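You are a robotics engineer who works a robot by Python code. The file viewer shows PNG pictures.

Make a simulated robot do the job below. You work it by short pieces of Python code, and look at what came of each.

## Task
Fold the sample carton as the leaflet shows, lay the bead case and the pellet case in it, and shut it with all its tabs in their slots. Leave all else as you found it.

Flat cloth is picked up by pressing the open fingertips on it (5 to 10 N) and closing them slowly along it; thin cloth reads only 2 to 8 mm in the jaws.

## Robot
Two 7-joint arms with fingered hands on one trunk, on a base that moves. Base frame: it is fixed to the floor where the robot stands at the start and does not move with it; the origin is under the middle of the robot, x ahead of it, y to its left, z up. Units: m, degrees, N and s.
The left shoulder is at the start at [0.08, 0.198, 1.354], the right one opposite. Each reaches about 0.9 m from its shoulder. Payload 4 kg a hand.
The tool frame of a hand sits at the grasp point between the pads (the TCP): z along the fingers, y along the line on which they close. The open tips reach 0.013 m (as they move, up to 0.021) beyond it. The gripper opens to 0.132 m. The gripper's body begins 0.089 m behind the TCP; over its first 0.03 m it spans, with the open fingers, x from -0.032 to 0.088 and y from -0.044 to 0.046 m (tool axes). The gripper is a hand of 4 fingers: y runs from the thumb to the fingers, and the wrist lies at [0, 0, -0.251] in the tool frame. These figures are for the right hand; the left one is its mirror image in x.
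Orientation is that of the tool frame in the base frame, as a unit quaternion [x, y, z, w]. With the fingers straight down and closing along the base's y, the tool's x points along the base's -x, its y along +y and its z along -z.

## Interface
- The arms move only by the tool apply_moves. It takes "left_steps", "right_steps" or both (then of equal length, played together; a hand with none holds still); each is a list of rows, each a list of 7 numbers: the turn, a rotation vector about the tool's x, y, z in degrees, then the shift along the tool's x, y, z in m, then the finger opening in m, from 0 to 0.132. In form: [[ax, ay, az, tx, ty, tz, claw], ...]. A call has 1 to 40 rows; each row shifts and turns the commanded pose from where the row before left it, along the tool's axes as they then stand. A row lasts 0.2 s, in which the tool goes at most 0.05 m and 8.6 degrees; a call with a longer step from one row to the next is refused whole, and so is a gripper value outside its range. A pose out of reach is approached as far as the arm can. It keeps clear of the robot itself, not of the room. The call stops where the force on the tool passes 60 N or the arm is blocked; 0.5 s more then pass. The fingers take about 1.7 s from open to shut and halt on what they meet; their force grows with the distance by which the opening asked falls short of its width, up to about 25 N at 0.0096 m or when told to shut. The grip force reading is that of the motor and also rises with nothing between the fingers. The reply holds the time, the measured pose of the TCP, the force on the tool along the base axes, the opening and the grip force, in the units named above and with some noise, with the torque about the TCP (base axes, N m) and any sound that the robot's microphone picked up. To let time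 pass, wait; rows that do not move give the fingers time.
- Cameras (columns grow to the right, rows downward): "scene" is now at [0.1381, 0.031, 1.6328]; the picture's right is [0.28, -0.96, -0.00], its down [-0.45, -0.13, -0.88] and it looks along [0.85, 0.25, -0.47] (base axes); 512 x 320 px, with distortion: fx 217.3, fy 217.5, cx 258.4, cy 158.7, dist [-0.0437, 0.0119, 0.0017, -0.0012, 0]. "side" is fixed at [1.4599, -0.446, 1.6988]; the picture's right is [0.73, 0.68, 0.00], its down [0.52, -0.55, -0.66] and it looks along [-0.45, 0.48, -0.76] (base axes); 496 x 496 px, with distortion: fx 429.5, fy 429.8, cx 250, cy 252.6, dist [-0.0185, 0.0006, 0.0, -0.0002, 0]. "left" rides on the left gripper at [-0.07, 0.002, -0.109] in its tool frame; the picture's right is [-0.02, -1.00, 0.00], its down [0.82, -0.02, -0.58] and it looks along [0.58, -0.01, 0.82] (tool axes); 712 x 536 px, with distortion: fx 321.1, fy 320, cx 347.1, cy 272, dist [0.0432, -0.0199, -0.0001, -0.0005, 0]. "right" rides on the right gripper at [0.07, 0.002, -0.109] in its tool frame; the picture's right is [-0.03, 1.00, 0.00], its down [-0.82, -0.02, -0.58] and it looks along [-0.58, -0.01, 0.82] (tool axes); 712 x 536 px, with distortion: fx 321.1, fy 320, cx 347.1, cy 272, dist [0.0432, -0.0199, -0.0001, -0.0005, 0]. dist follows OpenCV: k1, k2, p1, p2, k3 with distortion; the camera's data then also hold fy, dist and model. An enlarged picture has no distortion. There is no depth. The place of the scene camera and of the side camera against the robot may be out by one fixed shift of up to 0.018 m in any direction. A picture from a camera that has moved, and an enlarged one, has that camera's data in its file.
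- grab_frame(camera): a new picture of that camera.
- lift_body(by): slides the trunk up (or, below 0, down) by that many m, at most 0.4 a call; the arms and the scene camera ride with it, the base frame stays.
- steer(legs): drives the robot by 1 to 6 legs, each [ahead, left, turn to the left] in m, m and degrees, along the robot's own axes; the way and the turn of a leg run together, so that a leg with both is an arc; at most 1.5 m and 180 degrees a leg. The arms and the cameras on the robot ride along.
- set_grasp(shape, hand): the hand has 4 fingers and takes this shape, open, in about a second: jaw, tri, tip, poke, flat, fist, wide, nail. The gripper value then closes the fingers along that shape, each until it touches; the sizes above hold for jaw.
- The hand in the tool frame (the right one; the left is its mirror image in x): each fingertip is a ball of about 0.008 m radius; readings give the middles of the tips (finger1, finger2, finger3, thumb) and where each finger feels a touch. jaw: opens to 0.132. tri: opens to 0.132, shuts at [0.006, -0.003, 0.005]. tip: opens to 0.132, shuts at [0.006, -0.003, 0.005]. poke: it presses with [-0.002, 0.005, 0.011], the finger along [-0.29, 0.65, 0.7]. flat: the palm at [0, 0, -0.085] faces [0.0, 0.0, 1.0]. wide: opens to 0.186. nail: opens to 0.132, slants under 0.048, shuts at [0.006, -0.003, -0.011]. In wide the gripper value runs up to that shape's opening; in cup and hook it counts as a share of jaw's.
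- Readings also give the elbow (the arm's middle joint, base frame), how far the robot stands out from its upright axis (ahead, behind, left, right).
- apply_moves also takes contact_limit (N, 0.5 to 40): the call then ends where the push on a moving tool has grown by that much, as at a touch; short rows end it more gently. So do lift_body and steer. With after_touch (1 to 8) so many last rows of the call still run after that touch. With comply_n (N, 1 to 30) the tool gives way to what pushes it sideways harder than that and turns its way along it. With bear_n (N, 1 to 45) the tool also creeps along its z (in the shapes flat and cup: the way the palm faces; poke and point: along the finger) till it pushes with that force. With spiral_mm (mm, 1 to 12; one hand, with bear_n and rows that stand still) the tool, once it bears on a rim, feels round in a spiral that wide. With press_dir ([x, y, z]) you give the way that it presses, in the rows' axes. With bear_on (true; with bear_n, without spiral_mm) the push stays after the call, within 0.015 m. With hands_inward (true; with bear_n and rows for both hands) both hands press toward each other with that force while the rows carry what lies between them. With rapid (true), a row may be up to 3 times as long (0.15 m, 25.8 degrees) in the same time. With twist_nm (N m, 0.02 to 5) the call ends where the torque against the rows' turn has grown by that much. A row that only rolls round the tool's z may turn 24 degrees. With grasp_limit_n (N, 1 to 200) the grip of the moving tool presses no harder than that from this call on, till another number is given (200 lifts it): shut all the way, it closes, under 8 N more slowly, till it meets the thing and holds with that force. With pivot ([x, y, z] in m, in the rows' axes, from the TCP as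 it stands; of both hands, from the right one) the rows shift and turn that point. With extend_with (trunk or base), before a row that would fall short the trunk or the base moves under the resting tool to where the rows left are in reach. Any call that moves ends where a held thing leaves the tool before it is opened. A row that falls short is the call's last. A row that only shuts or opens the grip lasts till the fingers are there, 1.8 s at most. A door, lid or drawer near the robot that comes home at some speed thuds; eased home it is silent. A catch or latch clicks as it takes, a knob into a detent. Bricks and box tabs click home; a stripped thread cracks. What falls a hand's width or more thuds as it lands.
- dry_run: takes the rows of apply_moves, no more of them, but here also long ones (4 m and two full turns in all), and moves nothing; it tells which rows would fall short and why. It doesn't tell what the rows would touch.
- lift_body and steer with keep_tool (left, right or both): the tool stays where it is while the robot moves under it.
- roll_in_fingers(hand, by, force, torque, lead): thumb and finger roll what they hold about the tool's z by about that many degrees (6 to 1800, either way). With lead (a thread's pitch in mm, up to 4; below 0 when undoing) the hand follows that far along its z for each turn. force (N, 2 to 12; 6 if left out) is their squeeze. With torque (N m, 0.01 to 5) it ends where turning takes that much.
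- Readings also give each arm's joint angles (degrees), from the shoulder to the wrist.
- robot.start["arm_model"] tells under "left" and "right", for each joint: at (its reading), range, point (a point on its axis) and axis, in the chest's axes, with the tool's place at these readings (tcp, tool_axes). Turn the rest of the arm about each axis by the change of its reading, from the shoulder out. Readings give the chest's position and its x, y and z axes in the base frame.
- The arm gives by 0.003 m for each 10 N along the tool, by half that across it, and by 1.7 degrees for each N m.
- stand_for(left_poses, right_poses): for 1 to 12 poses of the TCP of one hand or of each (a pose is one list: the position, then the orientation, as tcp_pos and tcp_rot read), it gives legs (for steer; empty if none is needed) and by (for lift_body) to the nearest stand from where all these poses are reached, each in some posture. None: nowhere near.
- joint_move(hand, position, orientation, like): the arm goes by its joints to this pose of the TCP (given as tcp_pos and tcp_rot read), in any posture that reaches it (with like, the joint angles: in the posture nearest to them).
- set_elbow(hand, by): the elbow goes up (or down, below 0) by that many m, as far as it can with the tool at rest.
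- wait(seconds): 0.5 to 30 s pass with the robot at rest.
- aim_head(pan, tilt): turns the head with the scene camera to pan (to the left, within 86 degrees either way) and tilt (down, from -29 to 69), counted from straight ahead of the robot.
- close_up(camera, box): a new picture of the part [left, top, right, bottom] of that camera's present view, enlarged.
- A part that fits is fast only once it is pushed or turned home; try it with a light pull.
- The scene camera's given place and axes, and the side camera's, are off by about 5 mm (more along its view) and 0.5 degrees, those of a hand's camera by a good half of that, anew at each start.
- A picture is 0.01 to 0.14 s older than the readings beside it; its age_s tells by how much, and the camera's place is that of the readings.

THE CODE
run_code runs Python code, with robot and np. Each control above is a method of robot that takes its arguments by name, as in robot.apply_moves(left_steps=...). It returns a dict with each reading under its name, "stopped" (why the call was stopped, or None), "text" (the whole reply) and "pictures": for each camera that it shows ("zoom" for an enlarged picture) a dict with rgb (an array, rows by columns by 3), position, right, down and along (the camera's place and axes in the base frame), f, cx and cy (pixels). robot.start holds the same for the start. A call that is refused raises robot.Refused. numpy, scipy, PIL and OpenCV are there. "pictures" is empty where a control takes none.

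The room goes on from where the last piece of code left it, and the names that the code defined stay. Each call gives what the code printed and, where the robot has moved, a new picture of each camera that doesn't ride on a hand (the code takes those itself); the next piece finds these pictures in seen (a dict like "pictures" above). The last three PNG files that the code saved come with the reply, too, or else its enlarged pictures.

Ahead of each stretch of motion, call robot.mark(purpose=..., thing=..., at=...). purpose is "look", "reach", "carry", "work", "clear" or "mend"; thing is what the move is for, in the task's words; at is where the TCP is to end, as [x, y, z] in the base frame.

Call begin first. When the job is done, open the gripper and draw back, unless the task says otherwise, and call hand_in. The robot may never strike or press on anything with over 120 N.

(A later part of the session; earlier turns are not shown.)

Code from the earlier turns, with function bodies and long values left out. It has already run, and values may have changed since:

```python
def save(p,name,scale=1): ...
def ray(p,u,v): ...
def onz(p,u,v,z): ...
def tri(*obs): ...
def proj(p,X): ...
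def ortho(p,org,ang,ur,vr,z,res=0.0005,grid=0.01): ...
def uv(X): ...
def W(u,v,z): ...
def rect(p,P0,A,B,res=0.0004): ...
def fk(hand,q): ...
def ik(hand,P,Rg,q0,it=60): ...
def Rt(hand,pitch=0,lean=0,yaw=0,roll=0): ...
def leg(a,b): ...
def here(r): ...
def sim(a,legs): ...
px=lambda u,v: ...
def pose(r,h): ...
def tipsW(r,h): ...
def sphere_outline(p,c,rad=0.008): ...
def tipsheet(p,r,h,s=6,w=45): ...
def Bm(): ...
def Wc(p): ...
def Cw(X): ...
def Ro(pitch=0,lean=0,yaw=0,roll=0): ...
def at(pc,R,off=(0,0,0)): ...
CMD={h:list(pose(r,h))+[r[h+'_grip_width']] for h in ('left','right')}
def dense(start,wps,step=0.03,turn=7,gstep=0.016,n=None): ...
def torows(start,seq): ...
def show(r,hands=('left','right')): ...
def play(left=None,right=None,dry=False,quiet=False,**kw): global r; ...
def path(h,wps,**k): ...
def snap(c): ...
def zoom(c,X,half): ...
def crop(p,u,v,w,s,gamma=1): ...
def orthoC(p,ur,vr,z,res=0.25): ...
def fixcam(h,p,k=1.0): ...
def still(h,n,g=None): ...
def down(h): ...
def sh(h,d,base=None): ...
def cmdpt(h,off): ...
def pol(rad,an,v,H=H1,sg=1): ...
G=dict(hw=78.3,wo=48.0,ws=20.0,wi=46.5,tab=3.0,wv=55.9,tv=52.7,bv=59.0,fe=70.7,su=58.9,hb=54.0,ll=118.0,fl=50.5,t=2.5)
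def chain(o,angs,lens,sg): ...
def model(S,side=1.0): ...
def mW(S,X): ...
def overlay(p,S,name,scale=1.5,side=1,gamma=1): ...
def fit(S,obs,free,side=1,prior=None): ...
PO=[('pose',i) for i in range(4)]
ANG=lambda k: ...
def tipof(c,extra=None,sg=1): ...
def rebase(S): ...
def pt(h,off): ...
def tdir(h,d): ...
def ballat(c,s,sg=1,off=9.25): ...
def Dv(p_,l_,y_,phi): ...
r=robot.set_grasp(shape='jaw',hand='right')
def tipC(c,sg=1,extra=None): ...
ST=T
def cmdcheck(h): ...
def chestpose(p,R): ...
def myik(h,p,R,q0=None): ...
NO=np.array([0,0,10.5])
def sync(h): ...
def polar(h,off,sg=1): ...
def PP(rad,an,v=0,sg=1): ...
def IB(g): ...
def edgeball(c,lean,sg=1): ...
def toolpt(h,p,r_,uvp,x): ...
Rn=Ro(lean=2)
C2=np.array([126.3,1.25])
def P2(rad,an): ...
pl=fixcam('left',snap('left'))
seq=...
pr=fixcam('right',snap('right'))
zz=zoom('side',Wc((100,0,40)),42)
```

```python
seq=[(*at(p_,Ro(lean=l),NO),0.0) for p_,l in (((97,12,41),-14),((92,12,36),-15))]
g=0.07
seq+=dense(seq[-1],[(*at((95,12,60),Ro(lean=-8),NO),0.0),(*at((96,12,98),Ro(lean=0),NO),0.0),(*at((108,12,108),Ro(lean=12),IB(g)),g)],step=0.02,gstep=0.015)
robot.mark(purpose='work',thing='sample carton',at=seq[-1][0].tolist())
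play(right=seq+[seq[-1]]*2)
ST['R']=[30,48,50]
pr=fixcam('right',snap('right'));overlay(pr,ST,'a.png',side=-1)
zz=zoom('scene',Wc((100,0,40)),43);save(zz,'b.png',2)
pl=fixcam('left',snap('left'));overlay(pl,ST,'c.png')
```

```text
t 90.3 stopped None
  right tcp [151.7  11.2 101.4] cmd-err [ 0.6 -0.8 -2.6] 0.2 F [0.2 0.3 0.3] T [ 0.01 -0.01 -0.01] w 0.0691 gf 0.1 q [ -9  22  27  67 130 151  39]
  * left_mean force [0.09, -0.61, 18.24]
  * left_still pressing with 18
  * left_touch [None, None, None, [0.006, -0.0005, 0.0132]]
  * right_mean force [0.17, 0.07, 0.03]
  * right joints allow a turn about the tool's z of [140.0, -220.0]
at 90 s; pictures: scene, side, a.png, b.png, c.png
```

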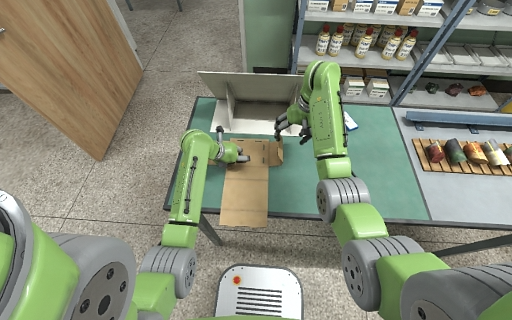

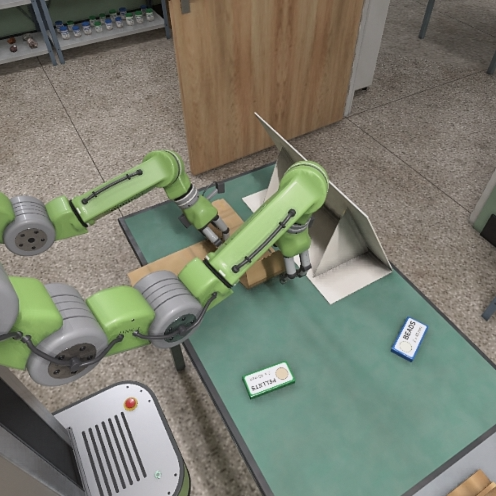

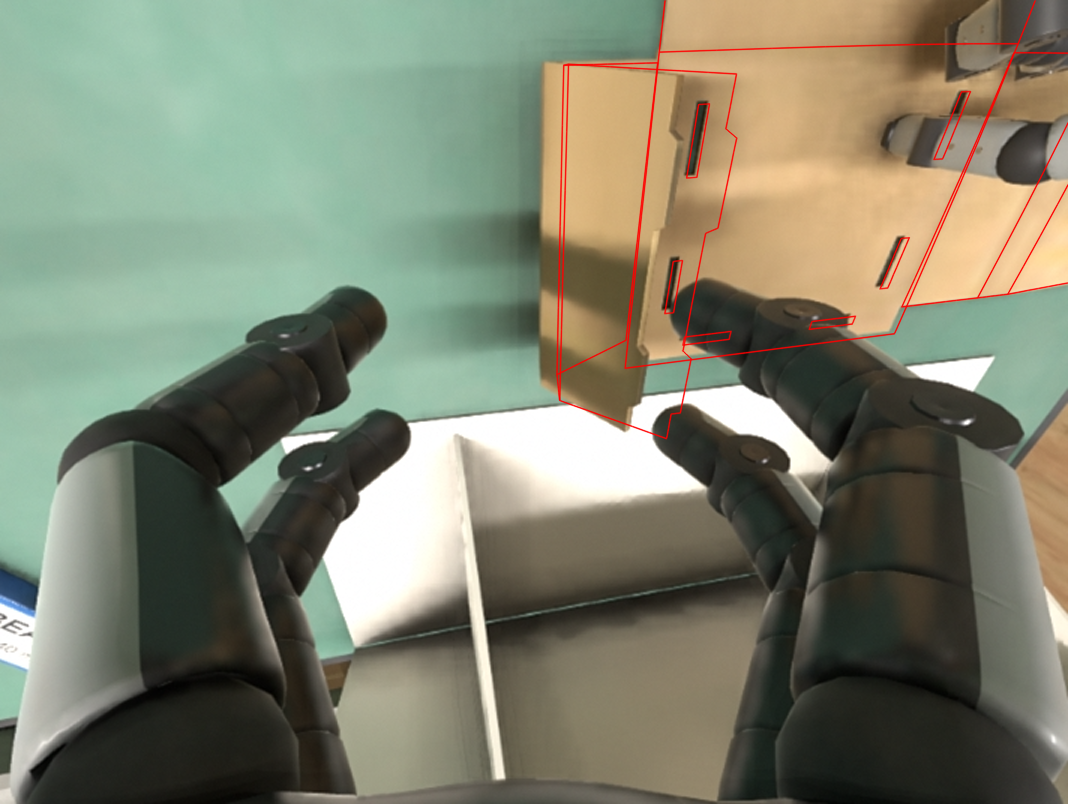

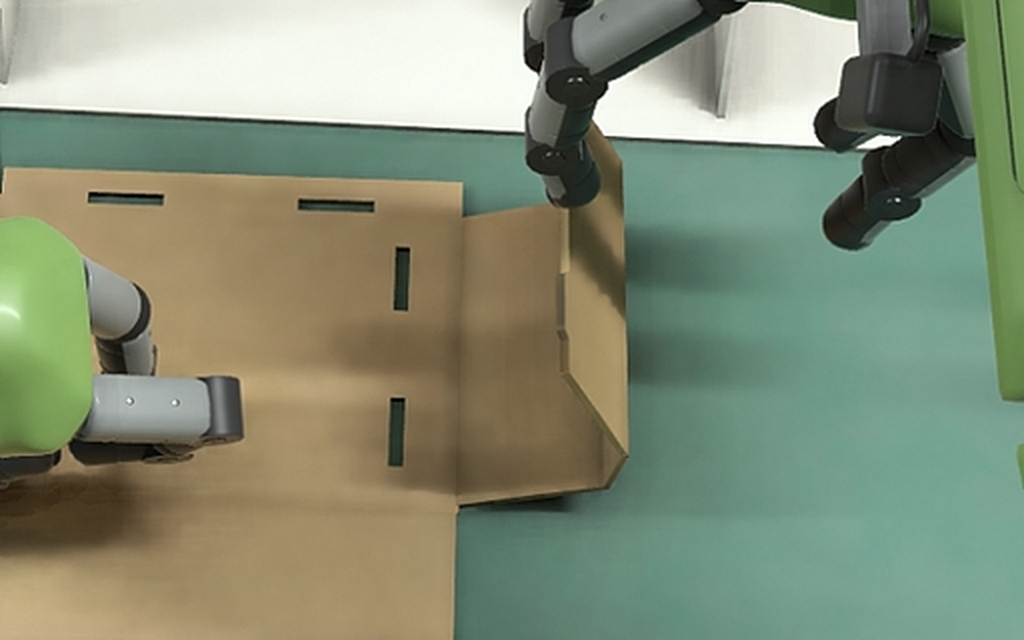

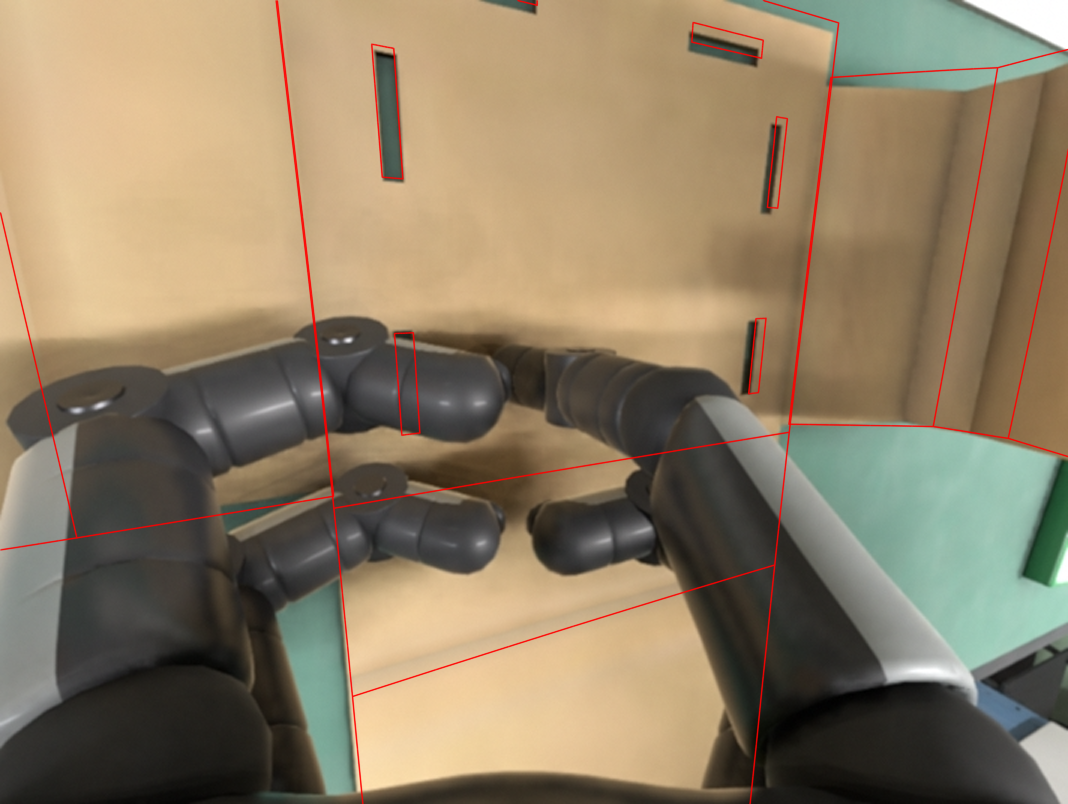

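```python
T=fit(ST,[(pr,1.5,{'R4b-':(678,74),'R4b':(684,75),'Rtob-':(677,139),'Rtib-':(665,228),'R4f-':(626,432),'R3b-':(543,62),'R3f-':(540,385),'R1b':(655,63),'Rsi1b':(705,101),'Rso2b':(688,175),'Rso1f':(664,310),'Fl':(892,331)}),
          (pl,1.5,{'R2b':(905,422),'R3b':(973,432),'R2f':(965,91),'R3f':(1044,73)})],PO+ANG('R'),prior=np.array([2,2,2,1,100,100,100]))
overlay(pr,T,'a.png',side=-1);print(tipC(T['R']))
def simchain(rest,k,My,ball_fn,steps,mu=0.0):
    pass
def facepose(c,a,lean,g,sg=1):
    """inner ball centre for contact at distance a from the tab tip"""
    P,A=chain((G['hw'],1.25),c,[G['wo'],G['ws'],G['wi']+G['tab']-a],1);ph=A[-1];n=np.array([np.sin(ph),-np.cos(ph)])
    slant=np.interp(g,[0,0.069,0.132],[30,21,-15]);nd=np.radians(39-slant+lean);nail=10.4*np.array([-np.sin(nd),-np.cos(nd)])
    h=max(8,-nail@n);b=P[-1]+(h+1.25)*n
    return b,np.degrees(ph)
for c,a in (((22,48,50),13),((32,60,58),13),((45,72,66),13),((58,82,72),13),((72,88,78),13),((84,88,84),13),((90,84,94),14)):
    P,A=chain((G['hw'],1.25),c,[G['wo'],G['ws'],49.5],1);print(c,np.round(P[1:],0).tolist(),facepose(c,a,8,0.06))
```

```text
{'R': [17.1, 62.0, 38.8], 'L': [0, 0, 0], 'B': [0, 0, 0], 'pose': [0.7, 0.0, -1.2, -0.4]} res [-1.3 -1.2 -0.9 -2.   0.4 -2.7 -0.4 -3.3  0.5 -1.1  0.3 -0.2  0.8  0.8  2.9 -1.5  1.1  0.9 -2.9  0.8 -1.6  1.2 -1.2  1.6  0.5 -1.6 -0.1 -1.  -0.7 -3.1  0.
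 -5. ]
[104.9007  78.7687]
(22, 48, 50) [[123.0, 19.0], [130.0, 38.0], [105.0, 81.0]] (array([119.8399,  74.5104]), np.float64(119.99999999999999))
(32, 60, 58) [[119.0, 27.0], [118.0, 47.0], [75.0, 71.0]] (array([92.5022, 74.9764]), np.float64(150.0))
(45, 72, 66) [[112.0, 35.0], [103.0, 53.0], [54.0, 50.0]] (array([66.1646, 61.5341]), np.float64(183.00000000000003))
(58, 82, 72) [[104.0, 42.0], [88.0, 55.0], [46.0, 29.0]] (array([52.5597, 43.3145]), np.float64(212.0))
(72, 88, 78) [[93.0, 47.0], [74.0, 54.0], [48.0, 12.0]] (array([47.1525, 27.6891]), np.float64(238.0))
(84, 88, 84) [[83.0, 49.0], [64.0, 52.0], [52.0, 4.0]] (array([45.7066, 18.5925]), np.float64(256.0))
(90, 84, 94) [[78.0, 49.0], [58.0, 51.0], [57.0, 2.0]] (array([47.9263, 16.185 ]), np.float64(268.0))
at 90 s; pictures: a.png
```

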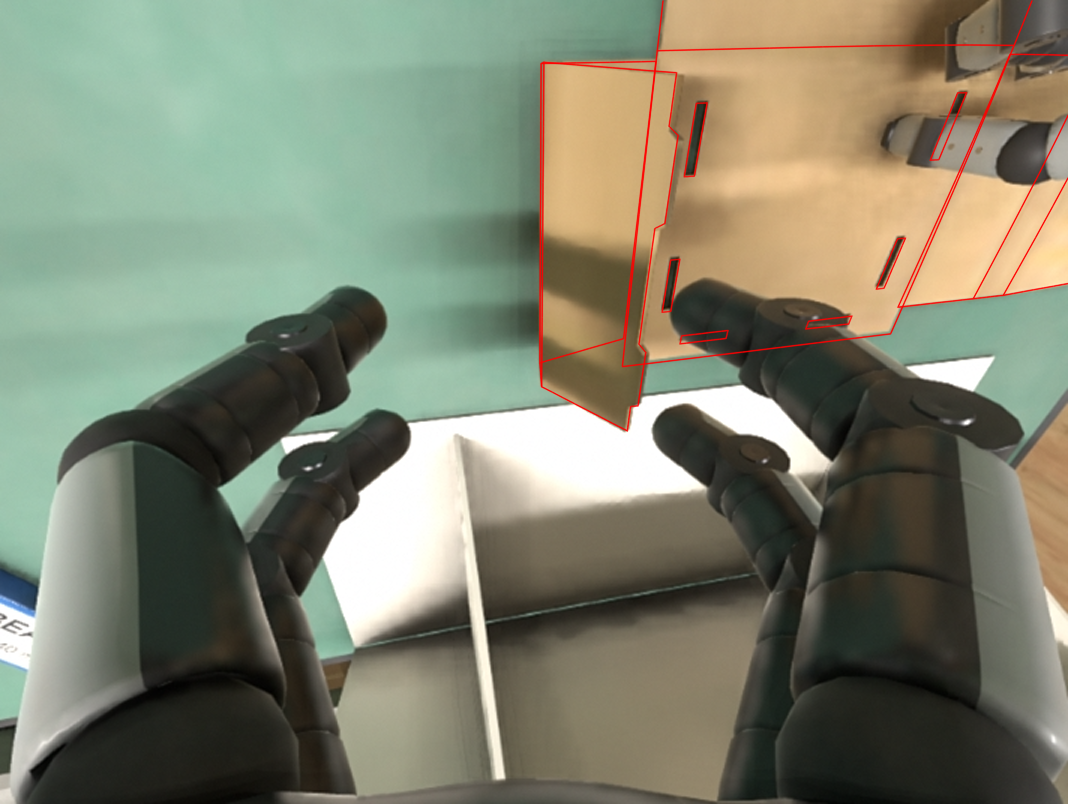

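```python
show(r)
pS=snap('scene');pD=zoom('side',Wc((40,0,30)),90);pR=fixcam('right',snap('right'));pL=fixcam('left',snap('left'))
save(pS,'a.png',2);save(pD,'b.png',1);save(pR,'c.png',1.3)
```

```text
(start, wps, step=0.03, turn=7, gstep=0.016, n=None)
t 90.3 stopped None
  left tcp [-33.5 -29.5  13.4] cmd-err [ 2.  -0.8  1.8] 0.7 F [ 0.7 -0.5 17.2] T [-0.02 -0.06  0.01] w 0.0 gf 0.1 q [  1 -23  51  74  49 -94 122]
  right tcp [151.7  11.2 101.4] cmd-err [ 0.6 -0.8 -2.6] 0.2 F [0.2 0.3 0.3] T [ 0.01 -0.01 -0.01] w 0.0691 gf 0.1 q [ -9  22  27  67 130 151  39]
  * left_mean force [0.09, -0.61, 18.24]
  * left_still pressing with 18
  * left_touch [None, None, None, [0.006, -0.0005, 0.0132]]
  * right_mean force [0.17, 0.07, 0.03]
  * right joints allow a turn about the tool's z of [140.0, -220.0]
at 90 s; pictures: a.png, b.png, c.png
```

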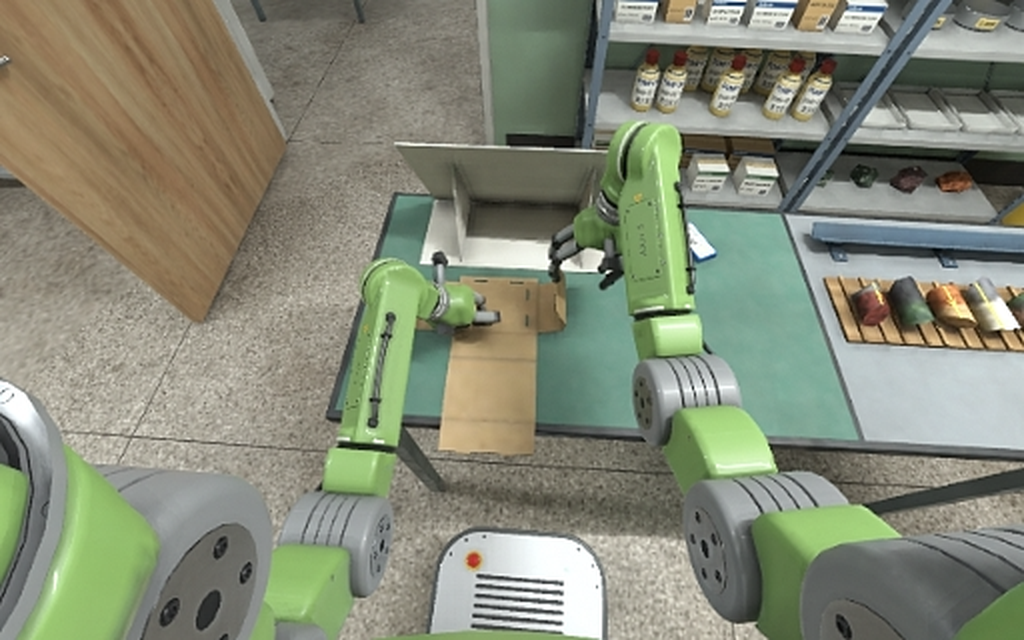

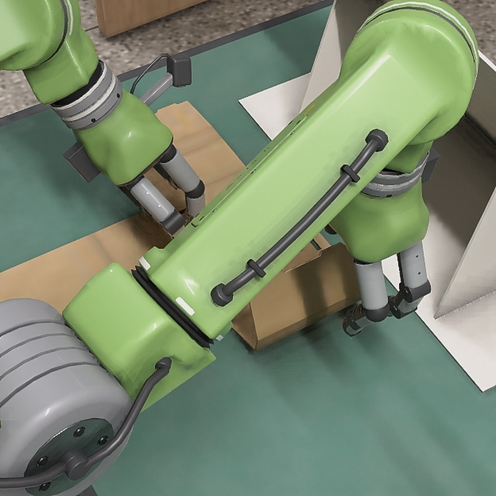

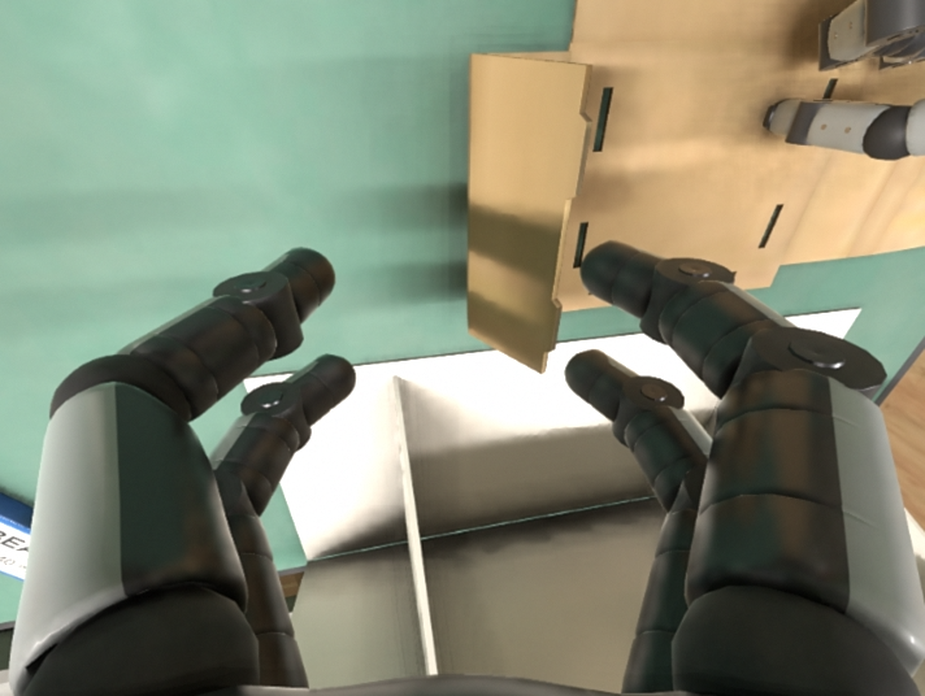

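```python
def two(inn,out,v=12,sg=1,pitch=0):
    """pose from inner and outer ball centres (u,z) in mm"""
    inn=np.array(inn,float);out=np.array(out,float);d=out-inn;g=(np.linalg.norm(d)-16)/1000
    lean=np.degrees(np.arctan2(-d[1],d[0]))
    R=Ro(pitch,lean);p,R=at((inn[0],v,inn[1]),R,IB(g));return (p,R,g)
def one(inn,lean,g,v=12):
    R=Ro(0,lean);p,R=at((inn[0],v,inn[1]),R,IB(g));return (p,R,g)
wA=[one((124,92),13,0.068),one((125,76),14,0.064),one((120,72.5),15,0.062)]
wB=[one((109,74),18,0.058),one((97,73),21,0.053),one((86,70.5),24,0.047),one((76,66),26,0.042)]
sA=path('right',wA,step=0.016);sB=dense(sA[-1],wB,step=0.010,turn=4,gstep=0.006)
for w in wA+wB: print(np.round(Cw(w[0]),1),myik('right',w[0],w[1]))
play(right=sA+sB,dry=True)
```

```text
[166.   12.   87.4] (array([ -7,  21,  27,  65, 135, 146,  41]), np.float64(0.0001))
[165.   12.   71.2] (array([ -6,  26,  15,  72, 137, 145,  42]), np.float64(0.0001))
[159.   12.   67.2] (array([ -6,  28,  10,  75, 139, 144,  43]), np.float64(0.0001))
[145.7  12.   67.3] (array([ -6,  31,   3,  79, 143, 143,  45]), np.float64(0.0001))
[131.   12.   65.3] (array([ -7,  34,  -5,  83, 148, 141,  48]), np.float64(0.0001))
[116.8  12.   62.3] (array([ -7,  34,  -5,  82, 153, 137,  51]), np.float64(0.0002))
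[104.3  12.   57.8] (array([ -8,  35,  -7,  82, 157, 134,  54]), np.float64(0.0003))
9 rows: every row is in reach
right fingertips at the last pose, as now bent (base frame): [[0.998, 0.042, 0.936], [1.006, 0.077, 0.935], [1.08, 0.057, 0.899], [1.071, 0.022, 0.898]]
at 90 s; pictures: scene, side
```

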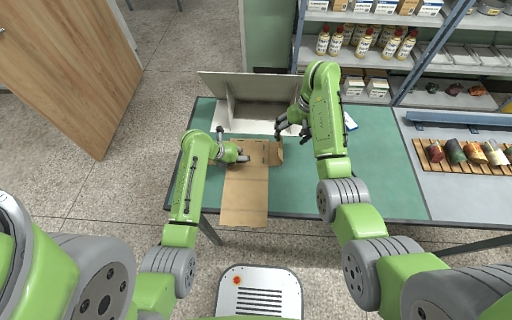

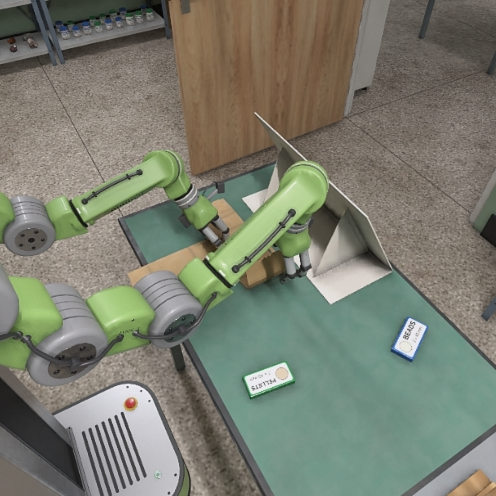

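```python
robot.mark(purpose='reach',thing='right side wall of the carton',at=[float(x) for x in sA[-1][0]])
robot.mark(purpose='work',thing='right side wall of the carton',at=[float(x) for x in sB[-1][0]])
play(right=sA+sB)
print(pt('right',IB(CMD['right'][2])))
pR=fixcam('right',snap('right'));pL=fixcam('left',snap('left'));pS=zoom('scene',Wc((80,0,30)),45)
save(pR,'a.png',1.5);save(pL,'b.png',1.2);save(pS,'c.png',1.5)
```

```text
t 92.5 stopped None
  right tcp [104.3  12.6  57.1] cmd-err [ 0.1  0.6 -0.7] 0.2 F [ 0.2 -1.   0.2] T [ 0.03  0.01 -0.02] w 0.0427 gf 0.1 q [ -8  25  14  70 159 131  55]
  * left_still pressing with 18
  * left_touch [None, None, None, [0.0063, 0.0002, 0.0122]]
  * right_touch [None, [-0.019, 0.034, 0.0163], None, None]
  * right joints allow a turn about the tool's z of [110.0, -230.0]
[76.0818 12.6654 65.3946]
at 92 s; pictures: scene, side, a.png, b.png, c.png
```

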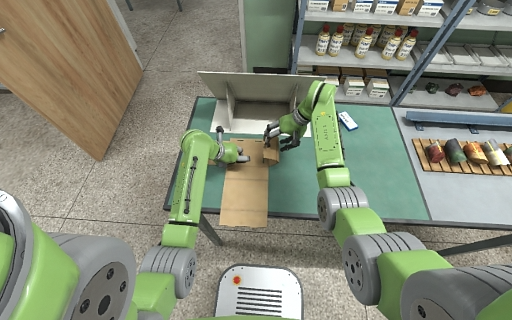

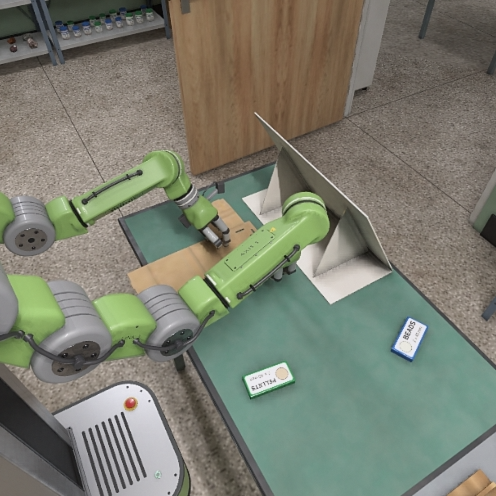

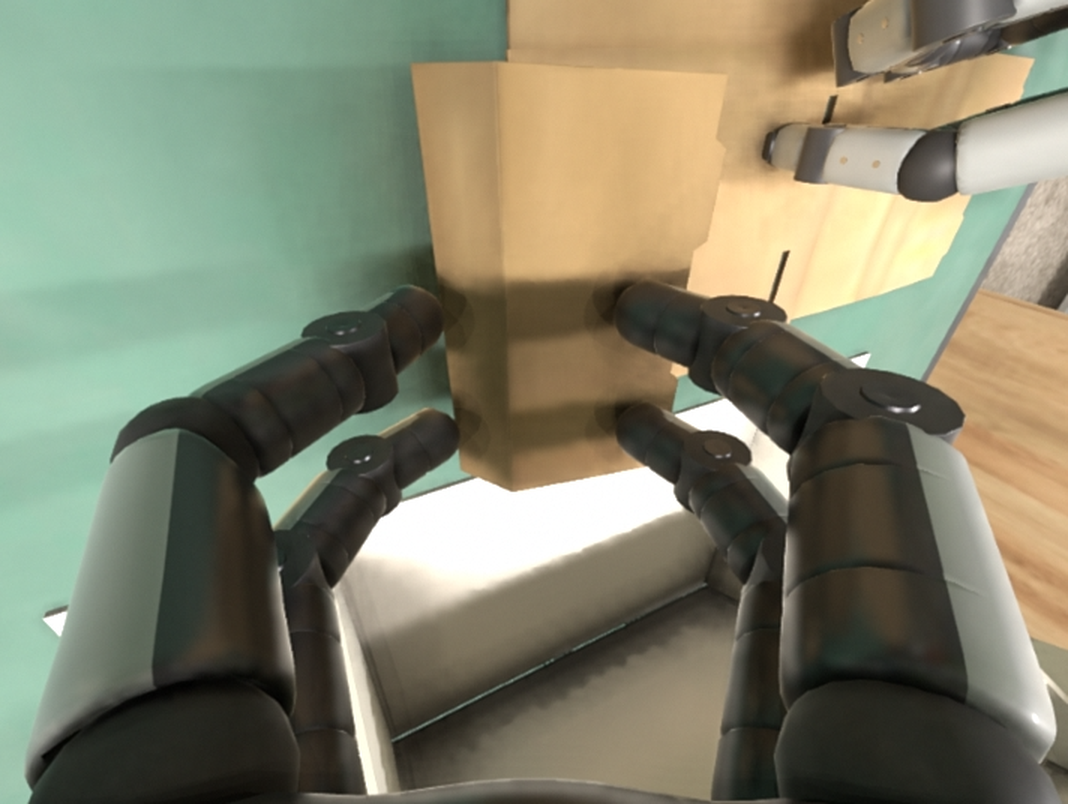

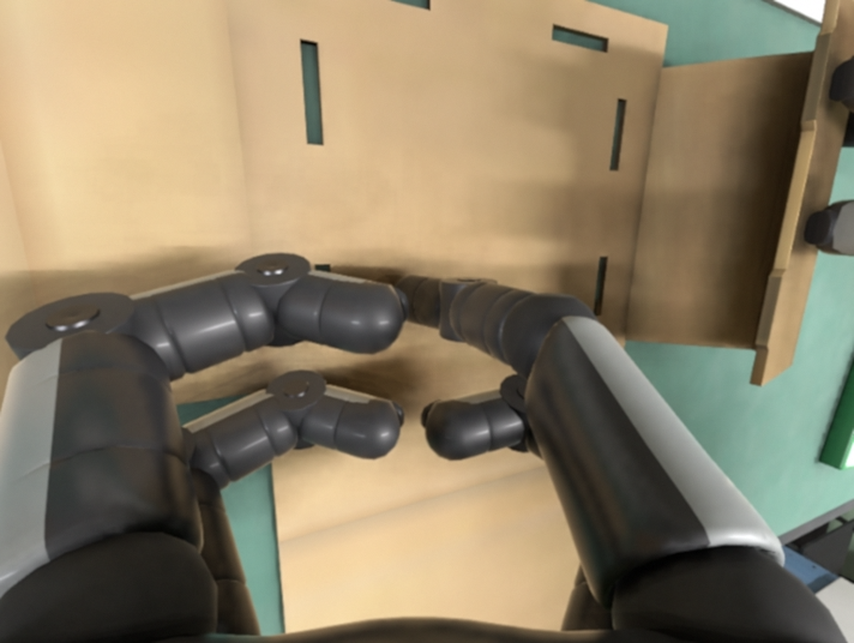

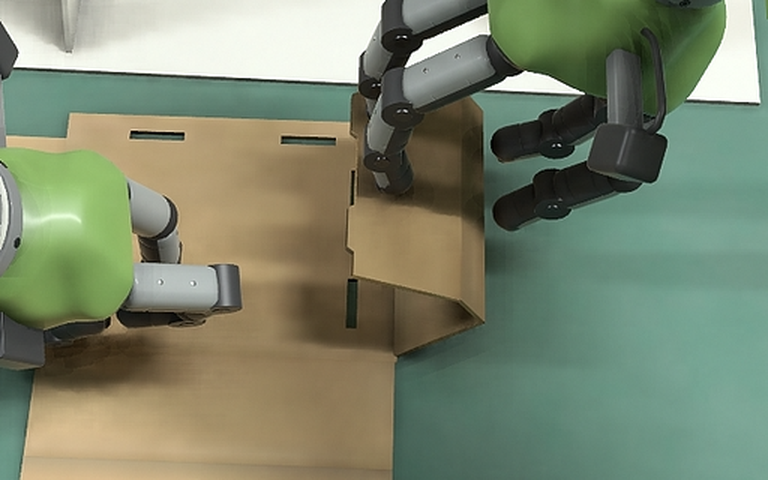

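```python
ST['R']=[42,70,55]
S1=fit(ST,[(pR,1.5,{'R2b-':(412,65),'R3b-':(498,62),'R4b-':(727,74),'R2f-':(463,469),'R3f-':(512,491),'R1b+':(508,51)}),(pL,1.2,{'R1f+':(662,68),'R1b+':(626,342),'R4b+':(751,384),'Fr+':(668,25)})],PO+ANG('R'))
overlay(pR,S1,'a.png',1.5,-1);overlay(pL,S1,'b.png',1.2,1)
print(chain((G['hw'],1.25),S1['R'],[48,20,49.5],1)[0])
```

```text
{'R': [44.4, 78.6, 42.9], 'L': [0, 0, 0], 'B': [0, 0, 0], 'pose': [2.0, 0.4, -3.5, -0.3]} res [ 0.1 -3.8  0.  -4.3 -0.9 -3.6  0.2 -1.4  2.7 -1.3 -0.8  6.5 -0.8 -2.4  1.4 -4.3  1.6 -5.2 -0.3 -2.1]
[array([78.3 ,  1.25]), array([112.5896,  34.8391]), array([101.6858,  51.6053]), array([53.6711, 63.6405])]
at 92 s; pictures: a.png, b.png
```

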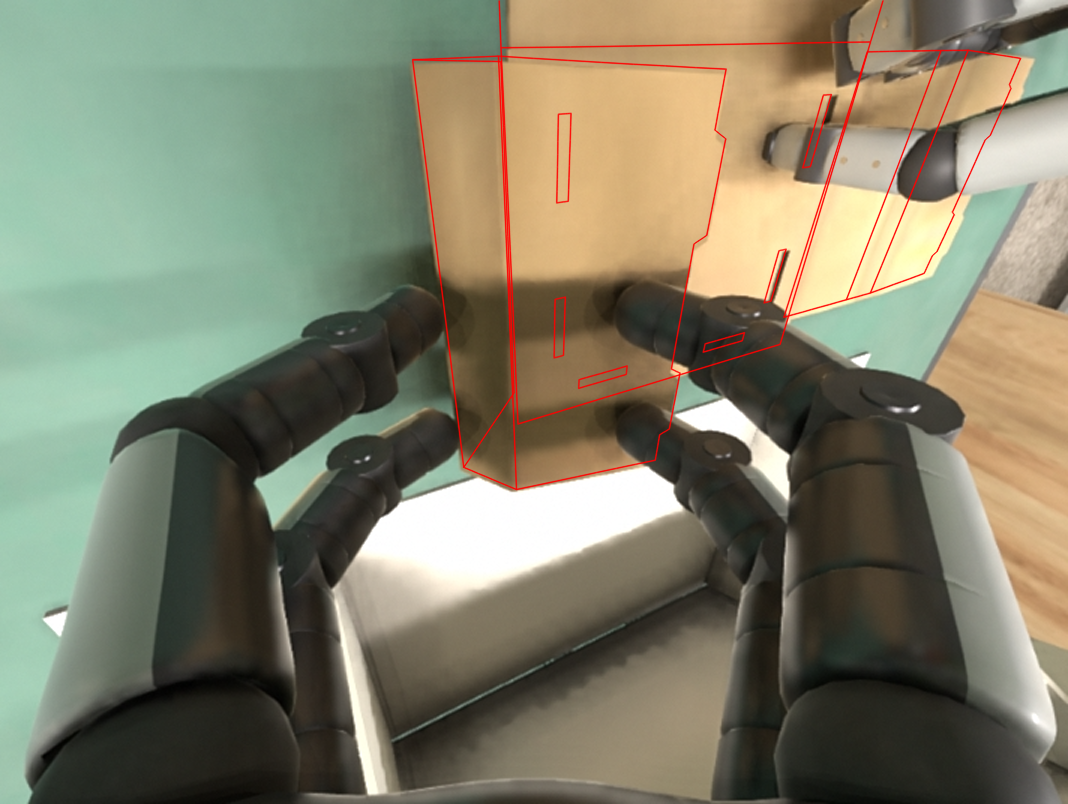

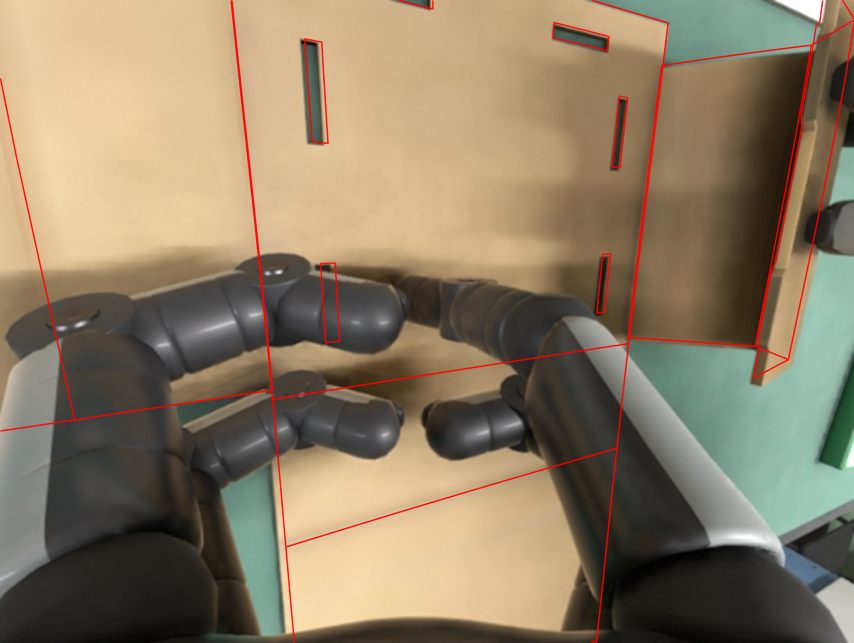

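```python
def segd(p,a,b):
    t=np.clip((p-a)@(b-a)/((b-a)@(b-a)),0,1);return np.linalg.norm(p-a-t*(b-a))
def wallpose(c,s,lean,v=12,dg=0,dz=0):
    inn=ballat(c,s)+[0,dz];P,A=chain((G['hw'],1.25),c,[48,20,49.5],1);d=np.array([np.cos(np.radians(lean)),-np.sin(np.radians(lean))])
    for L in np.arange(120,20,-0.1):
        o=inn+L*d
        if min(segd(o,P[0],P[1]),segd(o,P[1],P[2]))<9.25: break
    g=(L-16+dg)/1000
    print(c,'inner',np.round(inn,1),'outer',np.round(o,1),'g',round(g*1000,1),'tip',np.round(P[3],1),'c3',np.round(P[2],1))
    return one(inn,lean,g,v)
wallpose((43,79,45),28,26)
wC=[wallpose((50,82,48),26.5,22,dg=2),wallpose((58,84,52),25.5,18,dg=1),wallpose((65,86,57),24.5,13),wallpose((72,87,62),23.5,8),wallpose((82,88,72),22,0),wallpose((88,87,81),21,-4)]
wallpose((90,85,94),20,-6);wallpose((90,90,90),20,-6)
sC=path('right',wC,step=0.006,turn=3,gstep=0.005)
print(len(sC),[round(x[2]*1000,1) for x in sC])
```

```text
(43, 79, 45) inner [77.6 66.3] outer [115.7  47.7] g 26.4 tip [54.6 62.1] c3 [102.8  50.9]
(50, 82, 48) inner [69.3 62.1] outer [117.   42.8] g 37.5 tip [46.3 52.9] c3 [95.8 52.9]
(58, 84, 52) inner [61.  57.1] outer [112.7  40.3] g 39.4 tip [39.9 42.3] c3 [88.  54.3]
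(65, 86, 57) inner [55.1 51.1] outer [106.2  39.3] g 36.4 tip [37.4 31.2] c3 [81.1 54.4]
(72, 87, 62) inner [50.7 45.6] outer [100.2  38.7] g 34.0 tip [37.1 21.6] c3 [74.5 54.1]
(82, 88, 72) inner [46.8 37.2] outer [92.7 37.2] g 29.9 tip [42.   8.5] c3 [65.3 52.3]
(88, 87, 81) inner [46.  32.8] outer [88.7 35.8] g 26.8 tip [48.1  2.9] c3 [60.1 51. ]
(90, 85, 94) inner [48.8 31.2] outer [87.5 35.2] g 22.9 tip [57.5  1.5] c3 [58.4 51. ]
(90, 90, 90) inner [49.  29.2] outer [87.5 33.3] g 22.7 tip [58.3 -0.2] c3 [58.3 49.2]
11 [np.float64(39.1), np.float64(38.1), np.float64(39.4), np.float64(37.7), np.float64(36.1), np.float64(34.8), np.float64(33.5), np.float64(32.1), np.float64(30.7), np.float64(28.9), np.float64(26.8)]
at 92 s; pictures: none, as the robot has not moved
```

```python
def quant(seq,g0,q=0.0031):
    out=[];g=g0
    for p,R,x in seq:
        if abs(x-g)>=q*0.6: g=x if abs(x-g)>=q else g+np.sign(x-g)*q
        out.append((p,R,g))
    return out
sC=quant(sC,CMD['right'][2]);print([round(float(x[2])*1000,1) for x in sC])
robot.mark(purpose='work',thing='right side wall of the carton',at=[float(x) for x in sC[-1][0]])
play(right=sC)
print(pt('right',IB(r['right_grip_width'])))
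pR=fixcam('right',snap('right'));pL=fixcam('left',snap('left'));pS=zoom('scene',Wc((60,0,30)),45)
save(pR,'a.png',1.5);save(pL,'b.png',1.5);save(pS,'c.png',1.5)
```

```text
[38.9, 38.9, 38.9, 38.9, 35.8, 35.8, 32.7, 32.7, 29.6, 29.6, 26.5]
t 95.2 stopped None
  right tcp [62.  13.2 51. ] cmd-err [-5.   1.2 11.7] 1.2 F [-1.3 -4.2 21.1] T [ 0.23 -0.13 -0.09] w 0.0268 gf 4.9 q [-26  33  14  57 126 133  63]
  * left_still pressing with 18
  * left_touch [None, None, None, [0.0062, -0.0011, 0.013]]
  * right_touch [[0.0217, 0.0159, 0.0122], [-0.0148, 0.0146, 0.0117], [-0.0132, -0.0085, 0.0068], [0.0177, -0.0103, 0.0058]]
  * right joints allow a turn about the tool's z of [110.0, -250.0]
[41.0207 13.3296 44.4547]
at 95 s; pictures: scene, side, a.png, b.png, c.png
```

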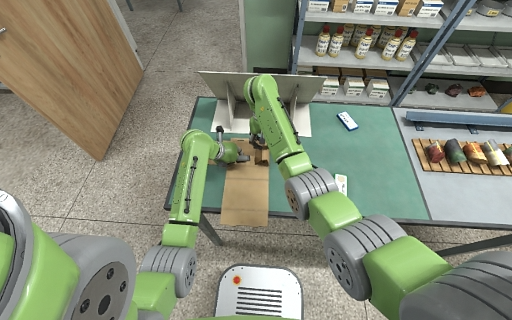

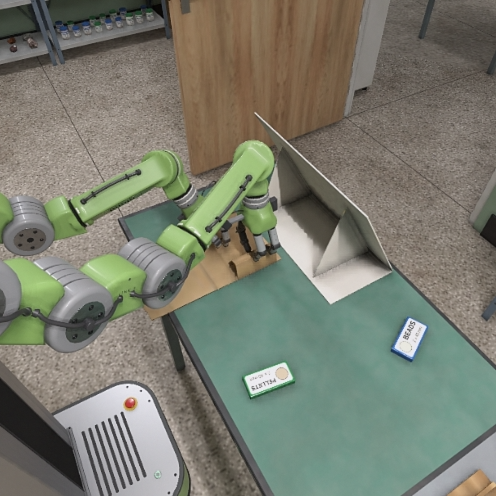

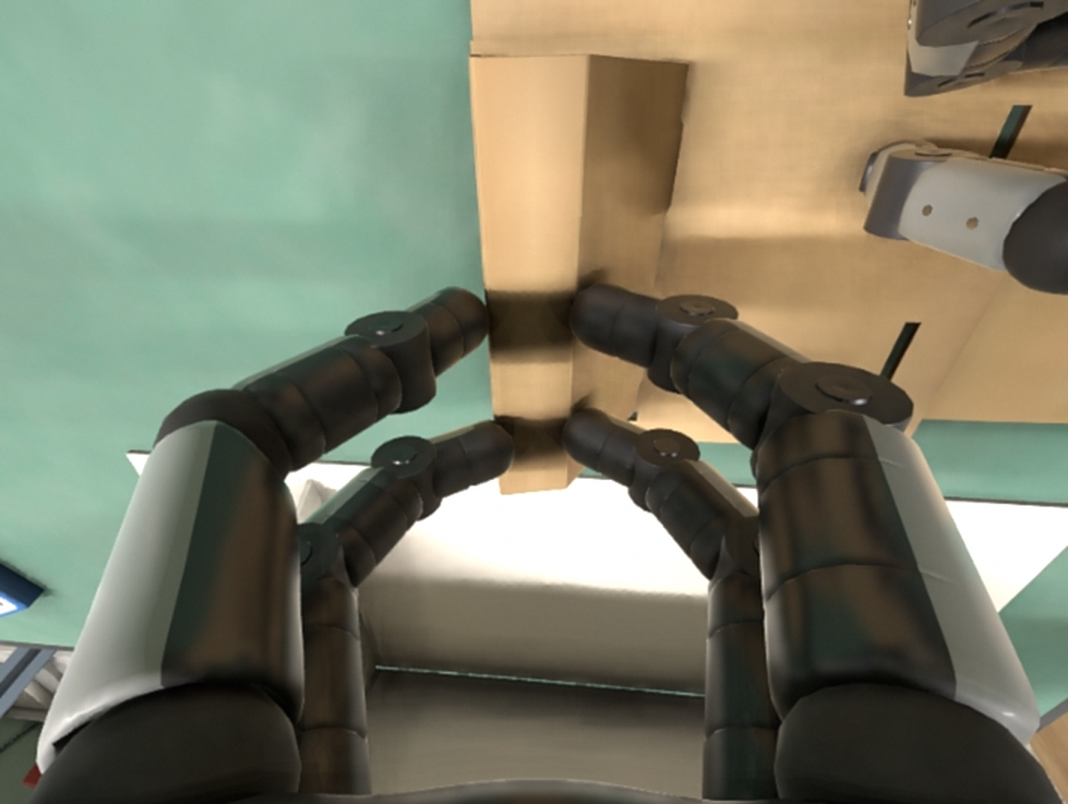

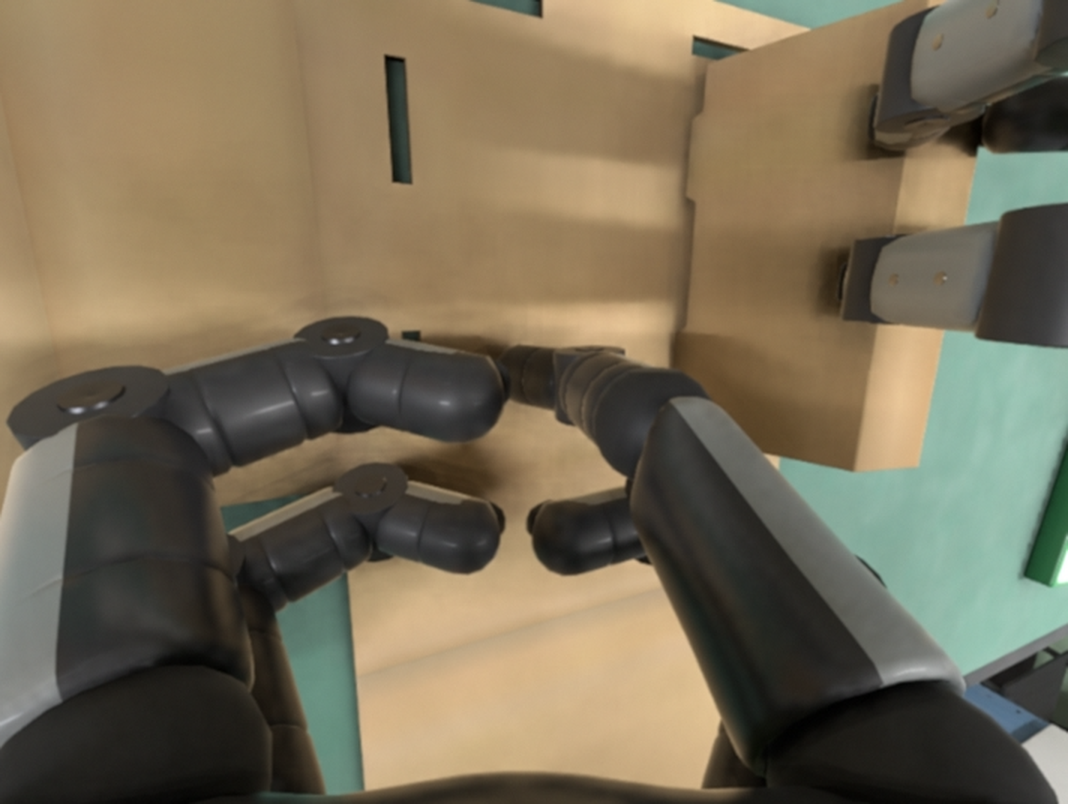

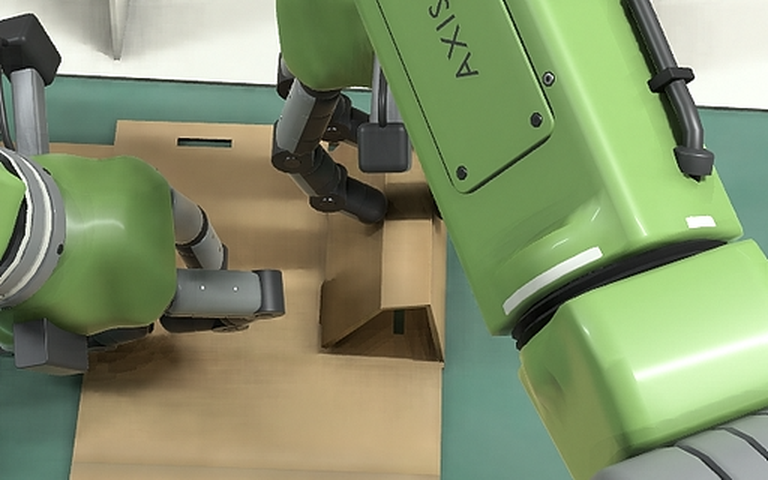

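```python
ST['R']=[92,90,55]
S1=fit(ST,[(pR,1.5,{'R2b-':(470,56),'R3b-':(589,55),'R4b-':(688,64),'R2f-':(500,493),'R3f-':(567,488)}),(pL,1.5,{'R2b-':(919,467),'R3b-':(853,471),'R4f-':(706,65),'Lso1f+':(385,56),'Lsi2f+':(412,183)}),(pS,1.5,{'R2b-':(431,304),'R3b-':(384,308),'R4b-':(323,347),'R1b-':(444,361)})][:2],PO+ANG('R'))
overlay(pR,S1,'a.png',1.5,-1);overlay(pL,S1,'b.png',1.5,-1);overlay(pS,S1,'c.png',1.5,-1)
print(chain((G['hw'],1.25),S1['R'],[48,20,49.5],1)[0]);print(np.round([Cw(x) for x in tipsW(r,'right')],1))
```

```text
{'R': [98.9, 92.3, 45.1], 'L': [0, 0, 0], 'B': [0, 0, 0], 'pose': [-0.1, 0.6, -2.6, -0.6]} res [ 1.3  0.6 -0.6 -0.6  0.3  2.5 -0.1 -0.4 -0.7 -1.   0.3 -0.1  1.5  1.2 -0.8  1.3 -0.2 -0.3  0.2  0.7]
[array([78.3 ,  1.25]), array([70.8603, 48.6699]), array([51.2428, 44.7769]), array([23.7605,  3.6069])]
[[44.3 -5.1 45.1]
 [45.7 31.2 46.2]
 [73.6 30.9 54.5]
 [80.  -5.  48.3]]
at 95 s; pictures: a.png, b.png, c.png
```

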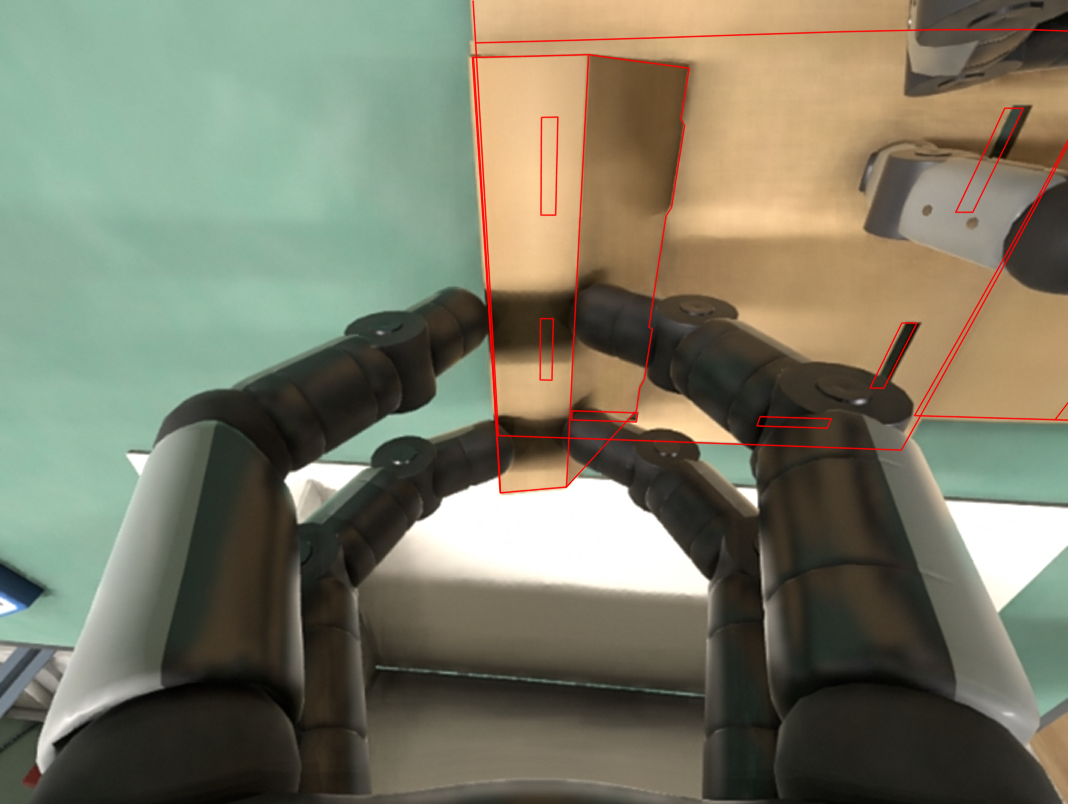

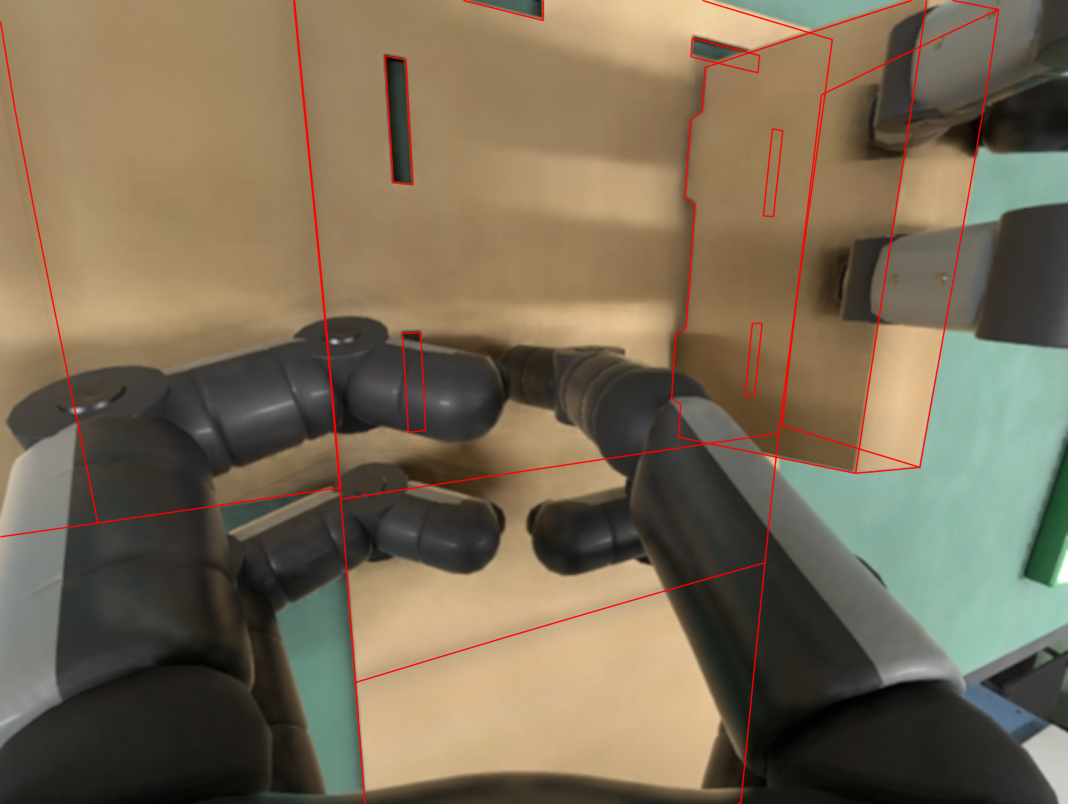

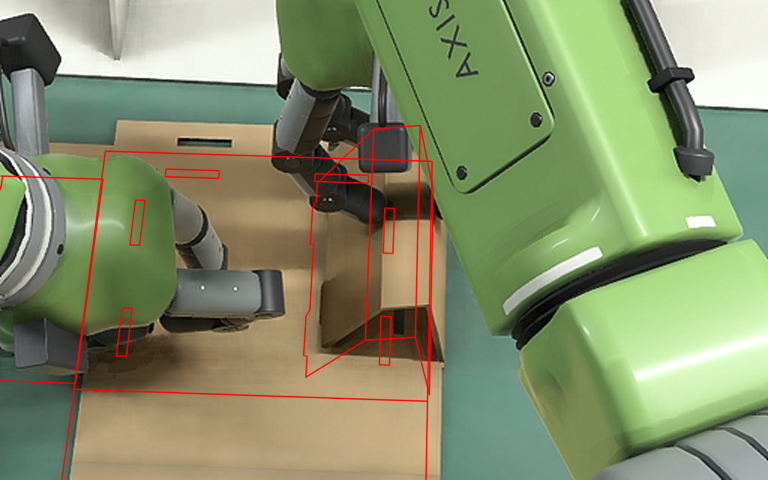

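```python
wD=[two((42,40),(86,43)),two((36.5,37),(87.5,41)),two((29.5,29),(88,36)),two((22.5,19.5),(88,28.5))]
sD=quant(path('right',wD,step=0.006,turn=3,gstep=0.004),CMD['right'][2]);print([round(float(x[2])*1000,1) for x in sD])
robot.mark(purpose='mend',thing='right side wall of the carton',at=[float(x) for x in sD[-1][0]])
play(right=sD)
print(np.round([Cw(x) for x in tipsW(r,'right')],1))
pR=fixcam('right',snap('right'));pL=fixcam('left',snap('left'));pS=zoom('scene',Wc((60,0,30)),45)
save(pR,'a.png',1.5);save(pL,'b.png',1.5);save(pS,'c.png',1.5)
```

```text
[26.5, 30.6, 34.5, 38.4, 42.3, 46.2, 50.1]
t 97.8 stopped None
  right tcp [56.1 13.  29.5] cmd-err [1.6 1.  0.5] 0.2 F [ 3.8 -0.3  0.1] T [ 0.   -0.01 -0.02] w 0.0365 gf 3.8 q [-28  37  10  52 126 129  68]
  * left_still pressing with 18
  * left_touch [None, None, None, [0.0031, -0.0035, 0.012]]
  * right_touch [[0.0184, 0.0132, 0.0074], [-0.018, 0.0131, 0.006], [-0.0176, -0.0206, 0.005], [0.0182, -0.0209, 0.0033]]
  * right joints allow a turn about the tool's z of [100.0, -250.0]
[[38.4 -5.  22.8]
 [38.2 30.8 23. ]
 [83.6 31.2 28.5]
 [84.  -5.  27.8]]
at 98 s; pictures: scene, side, a.png, b.png, c.png
```

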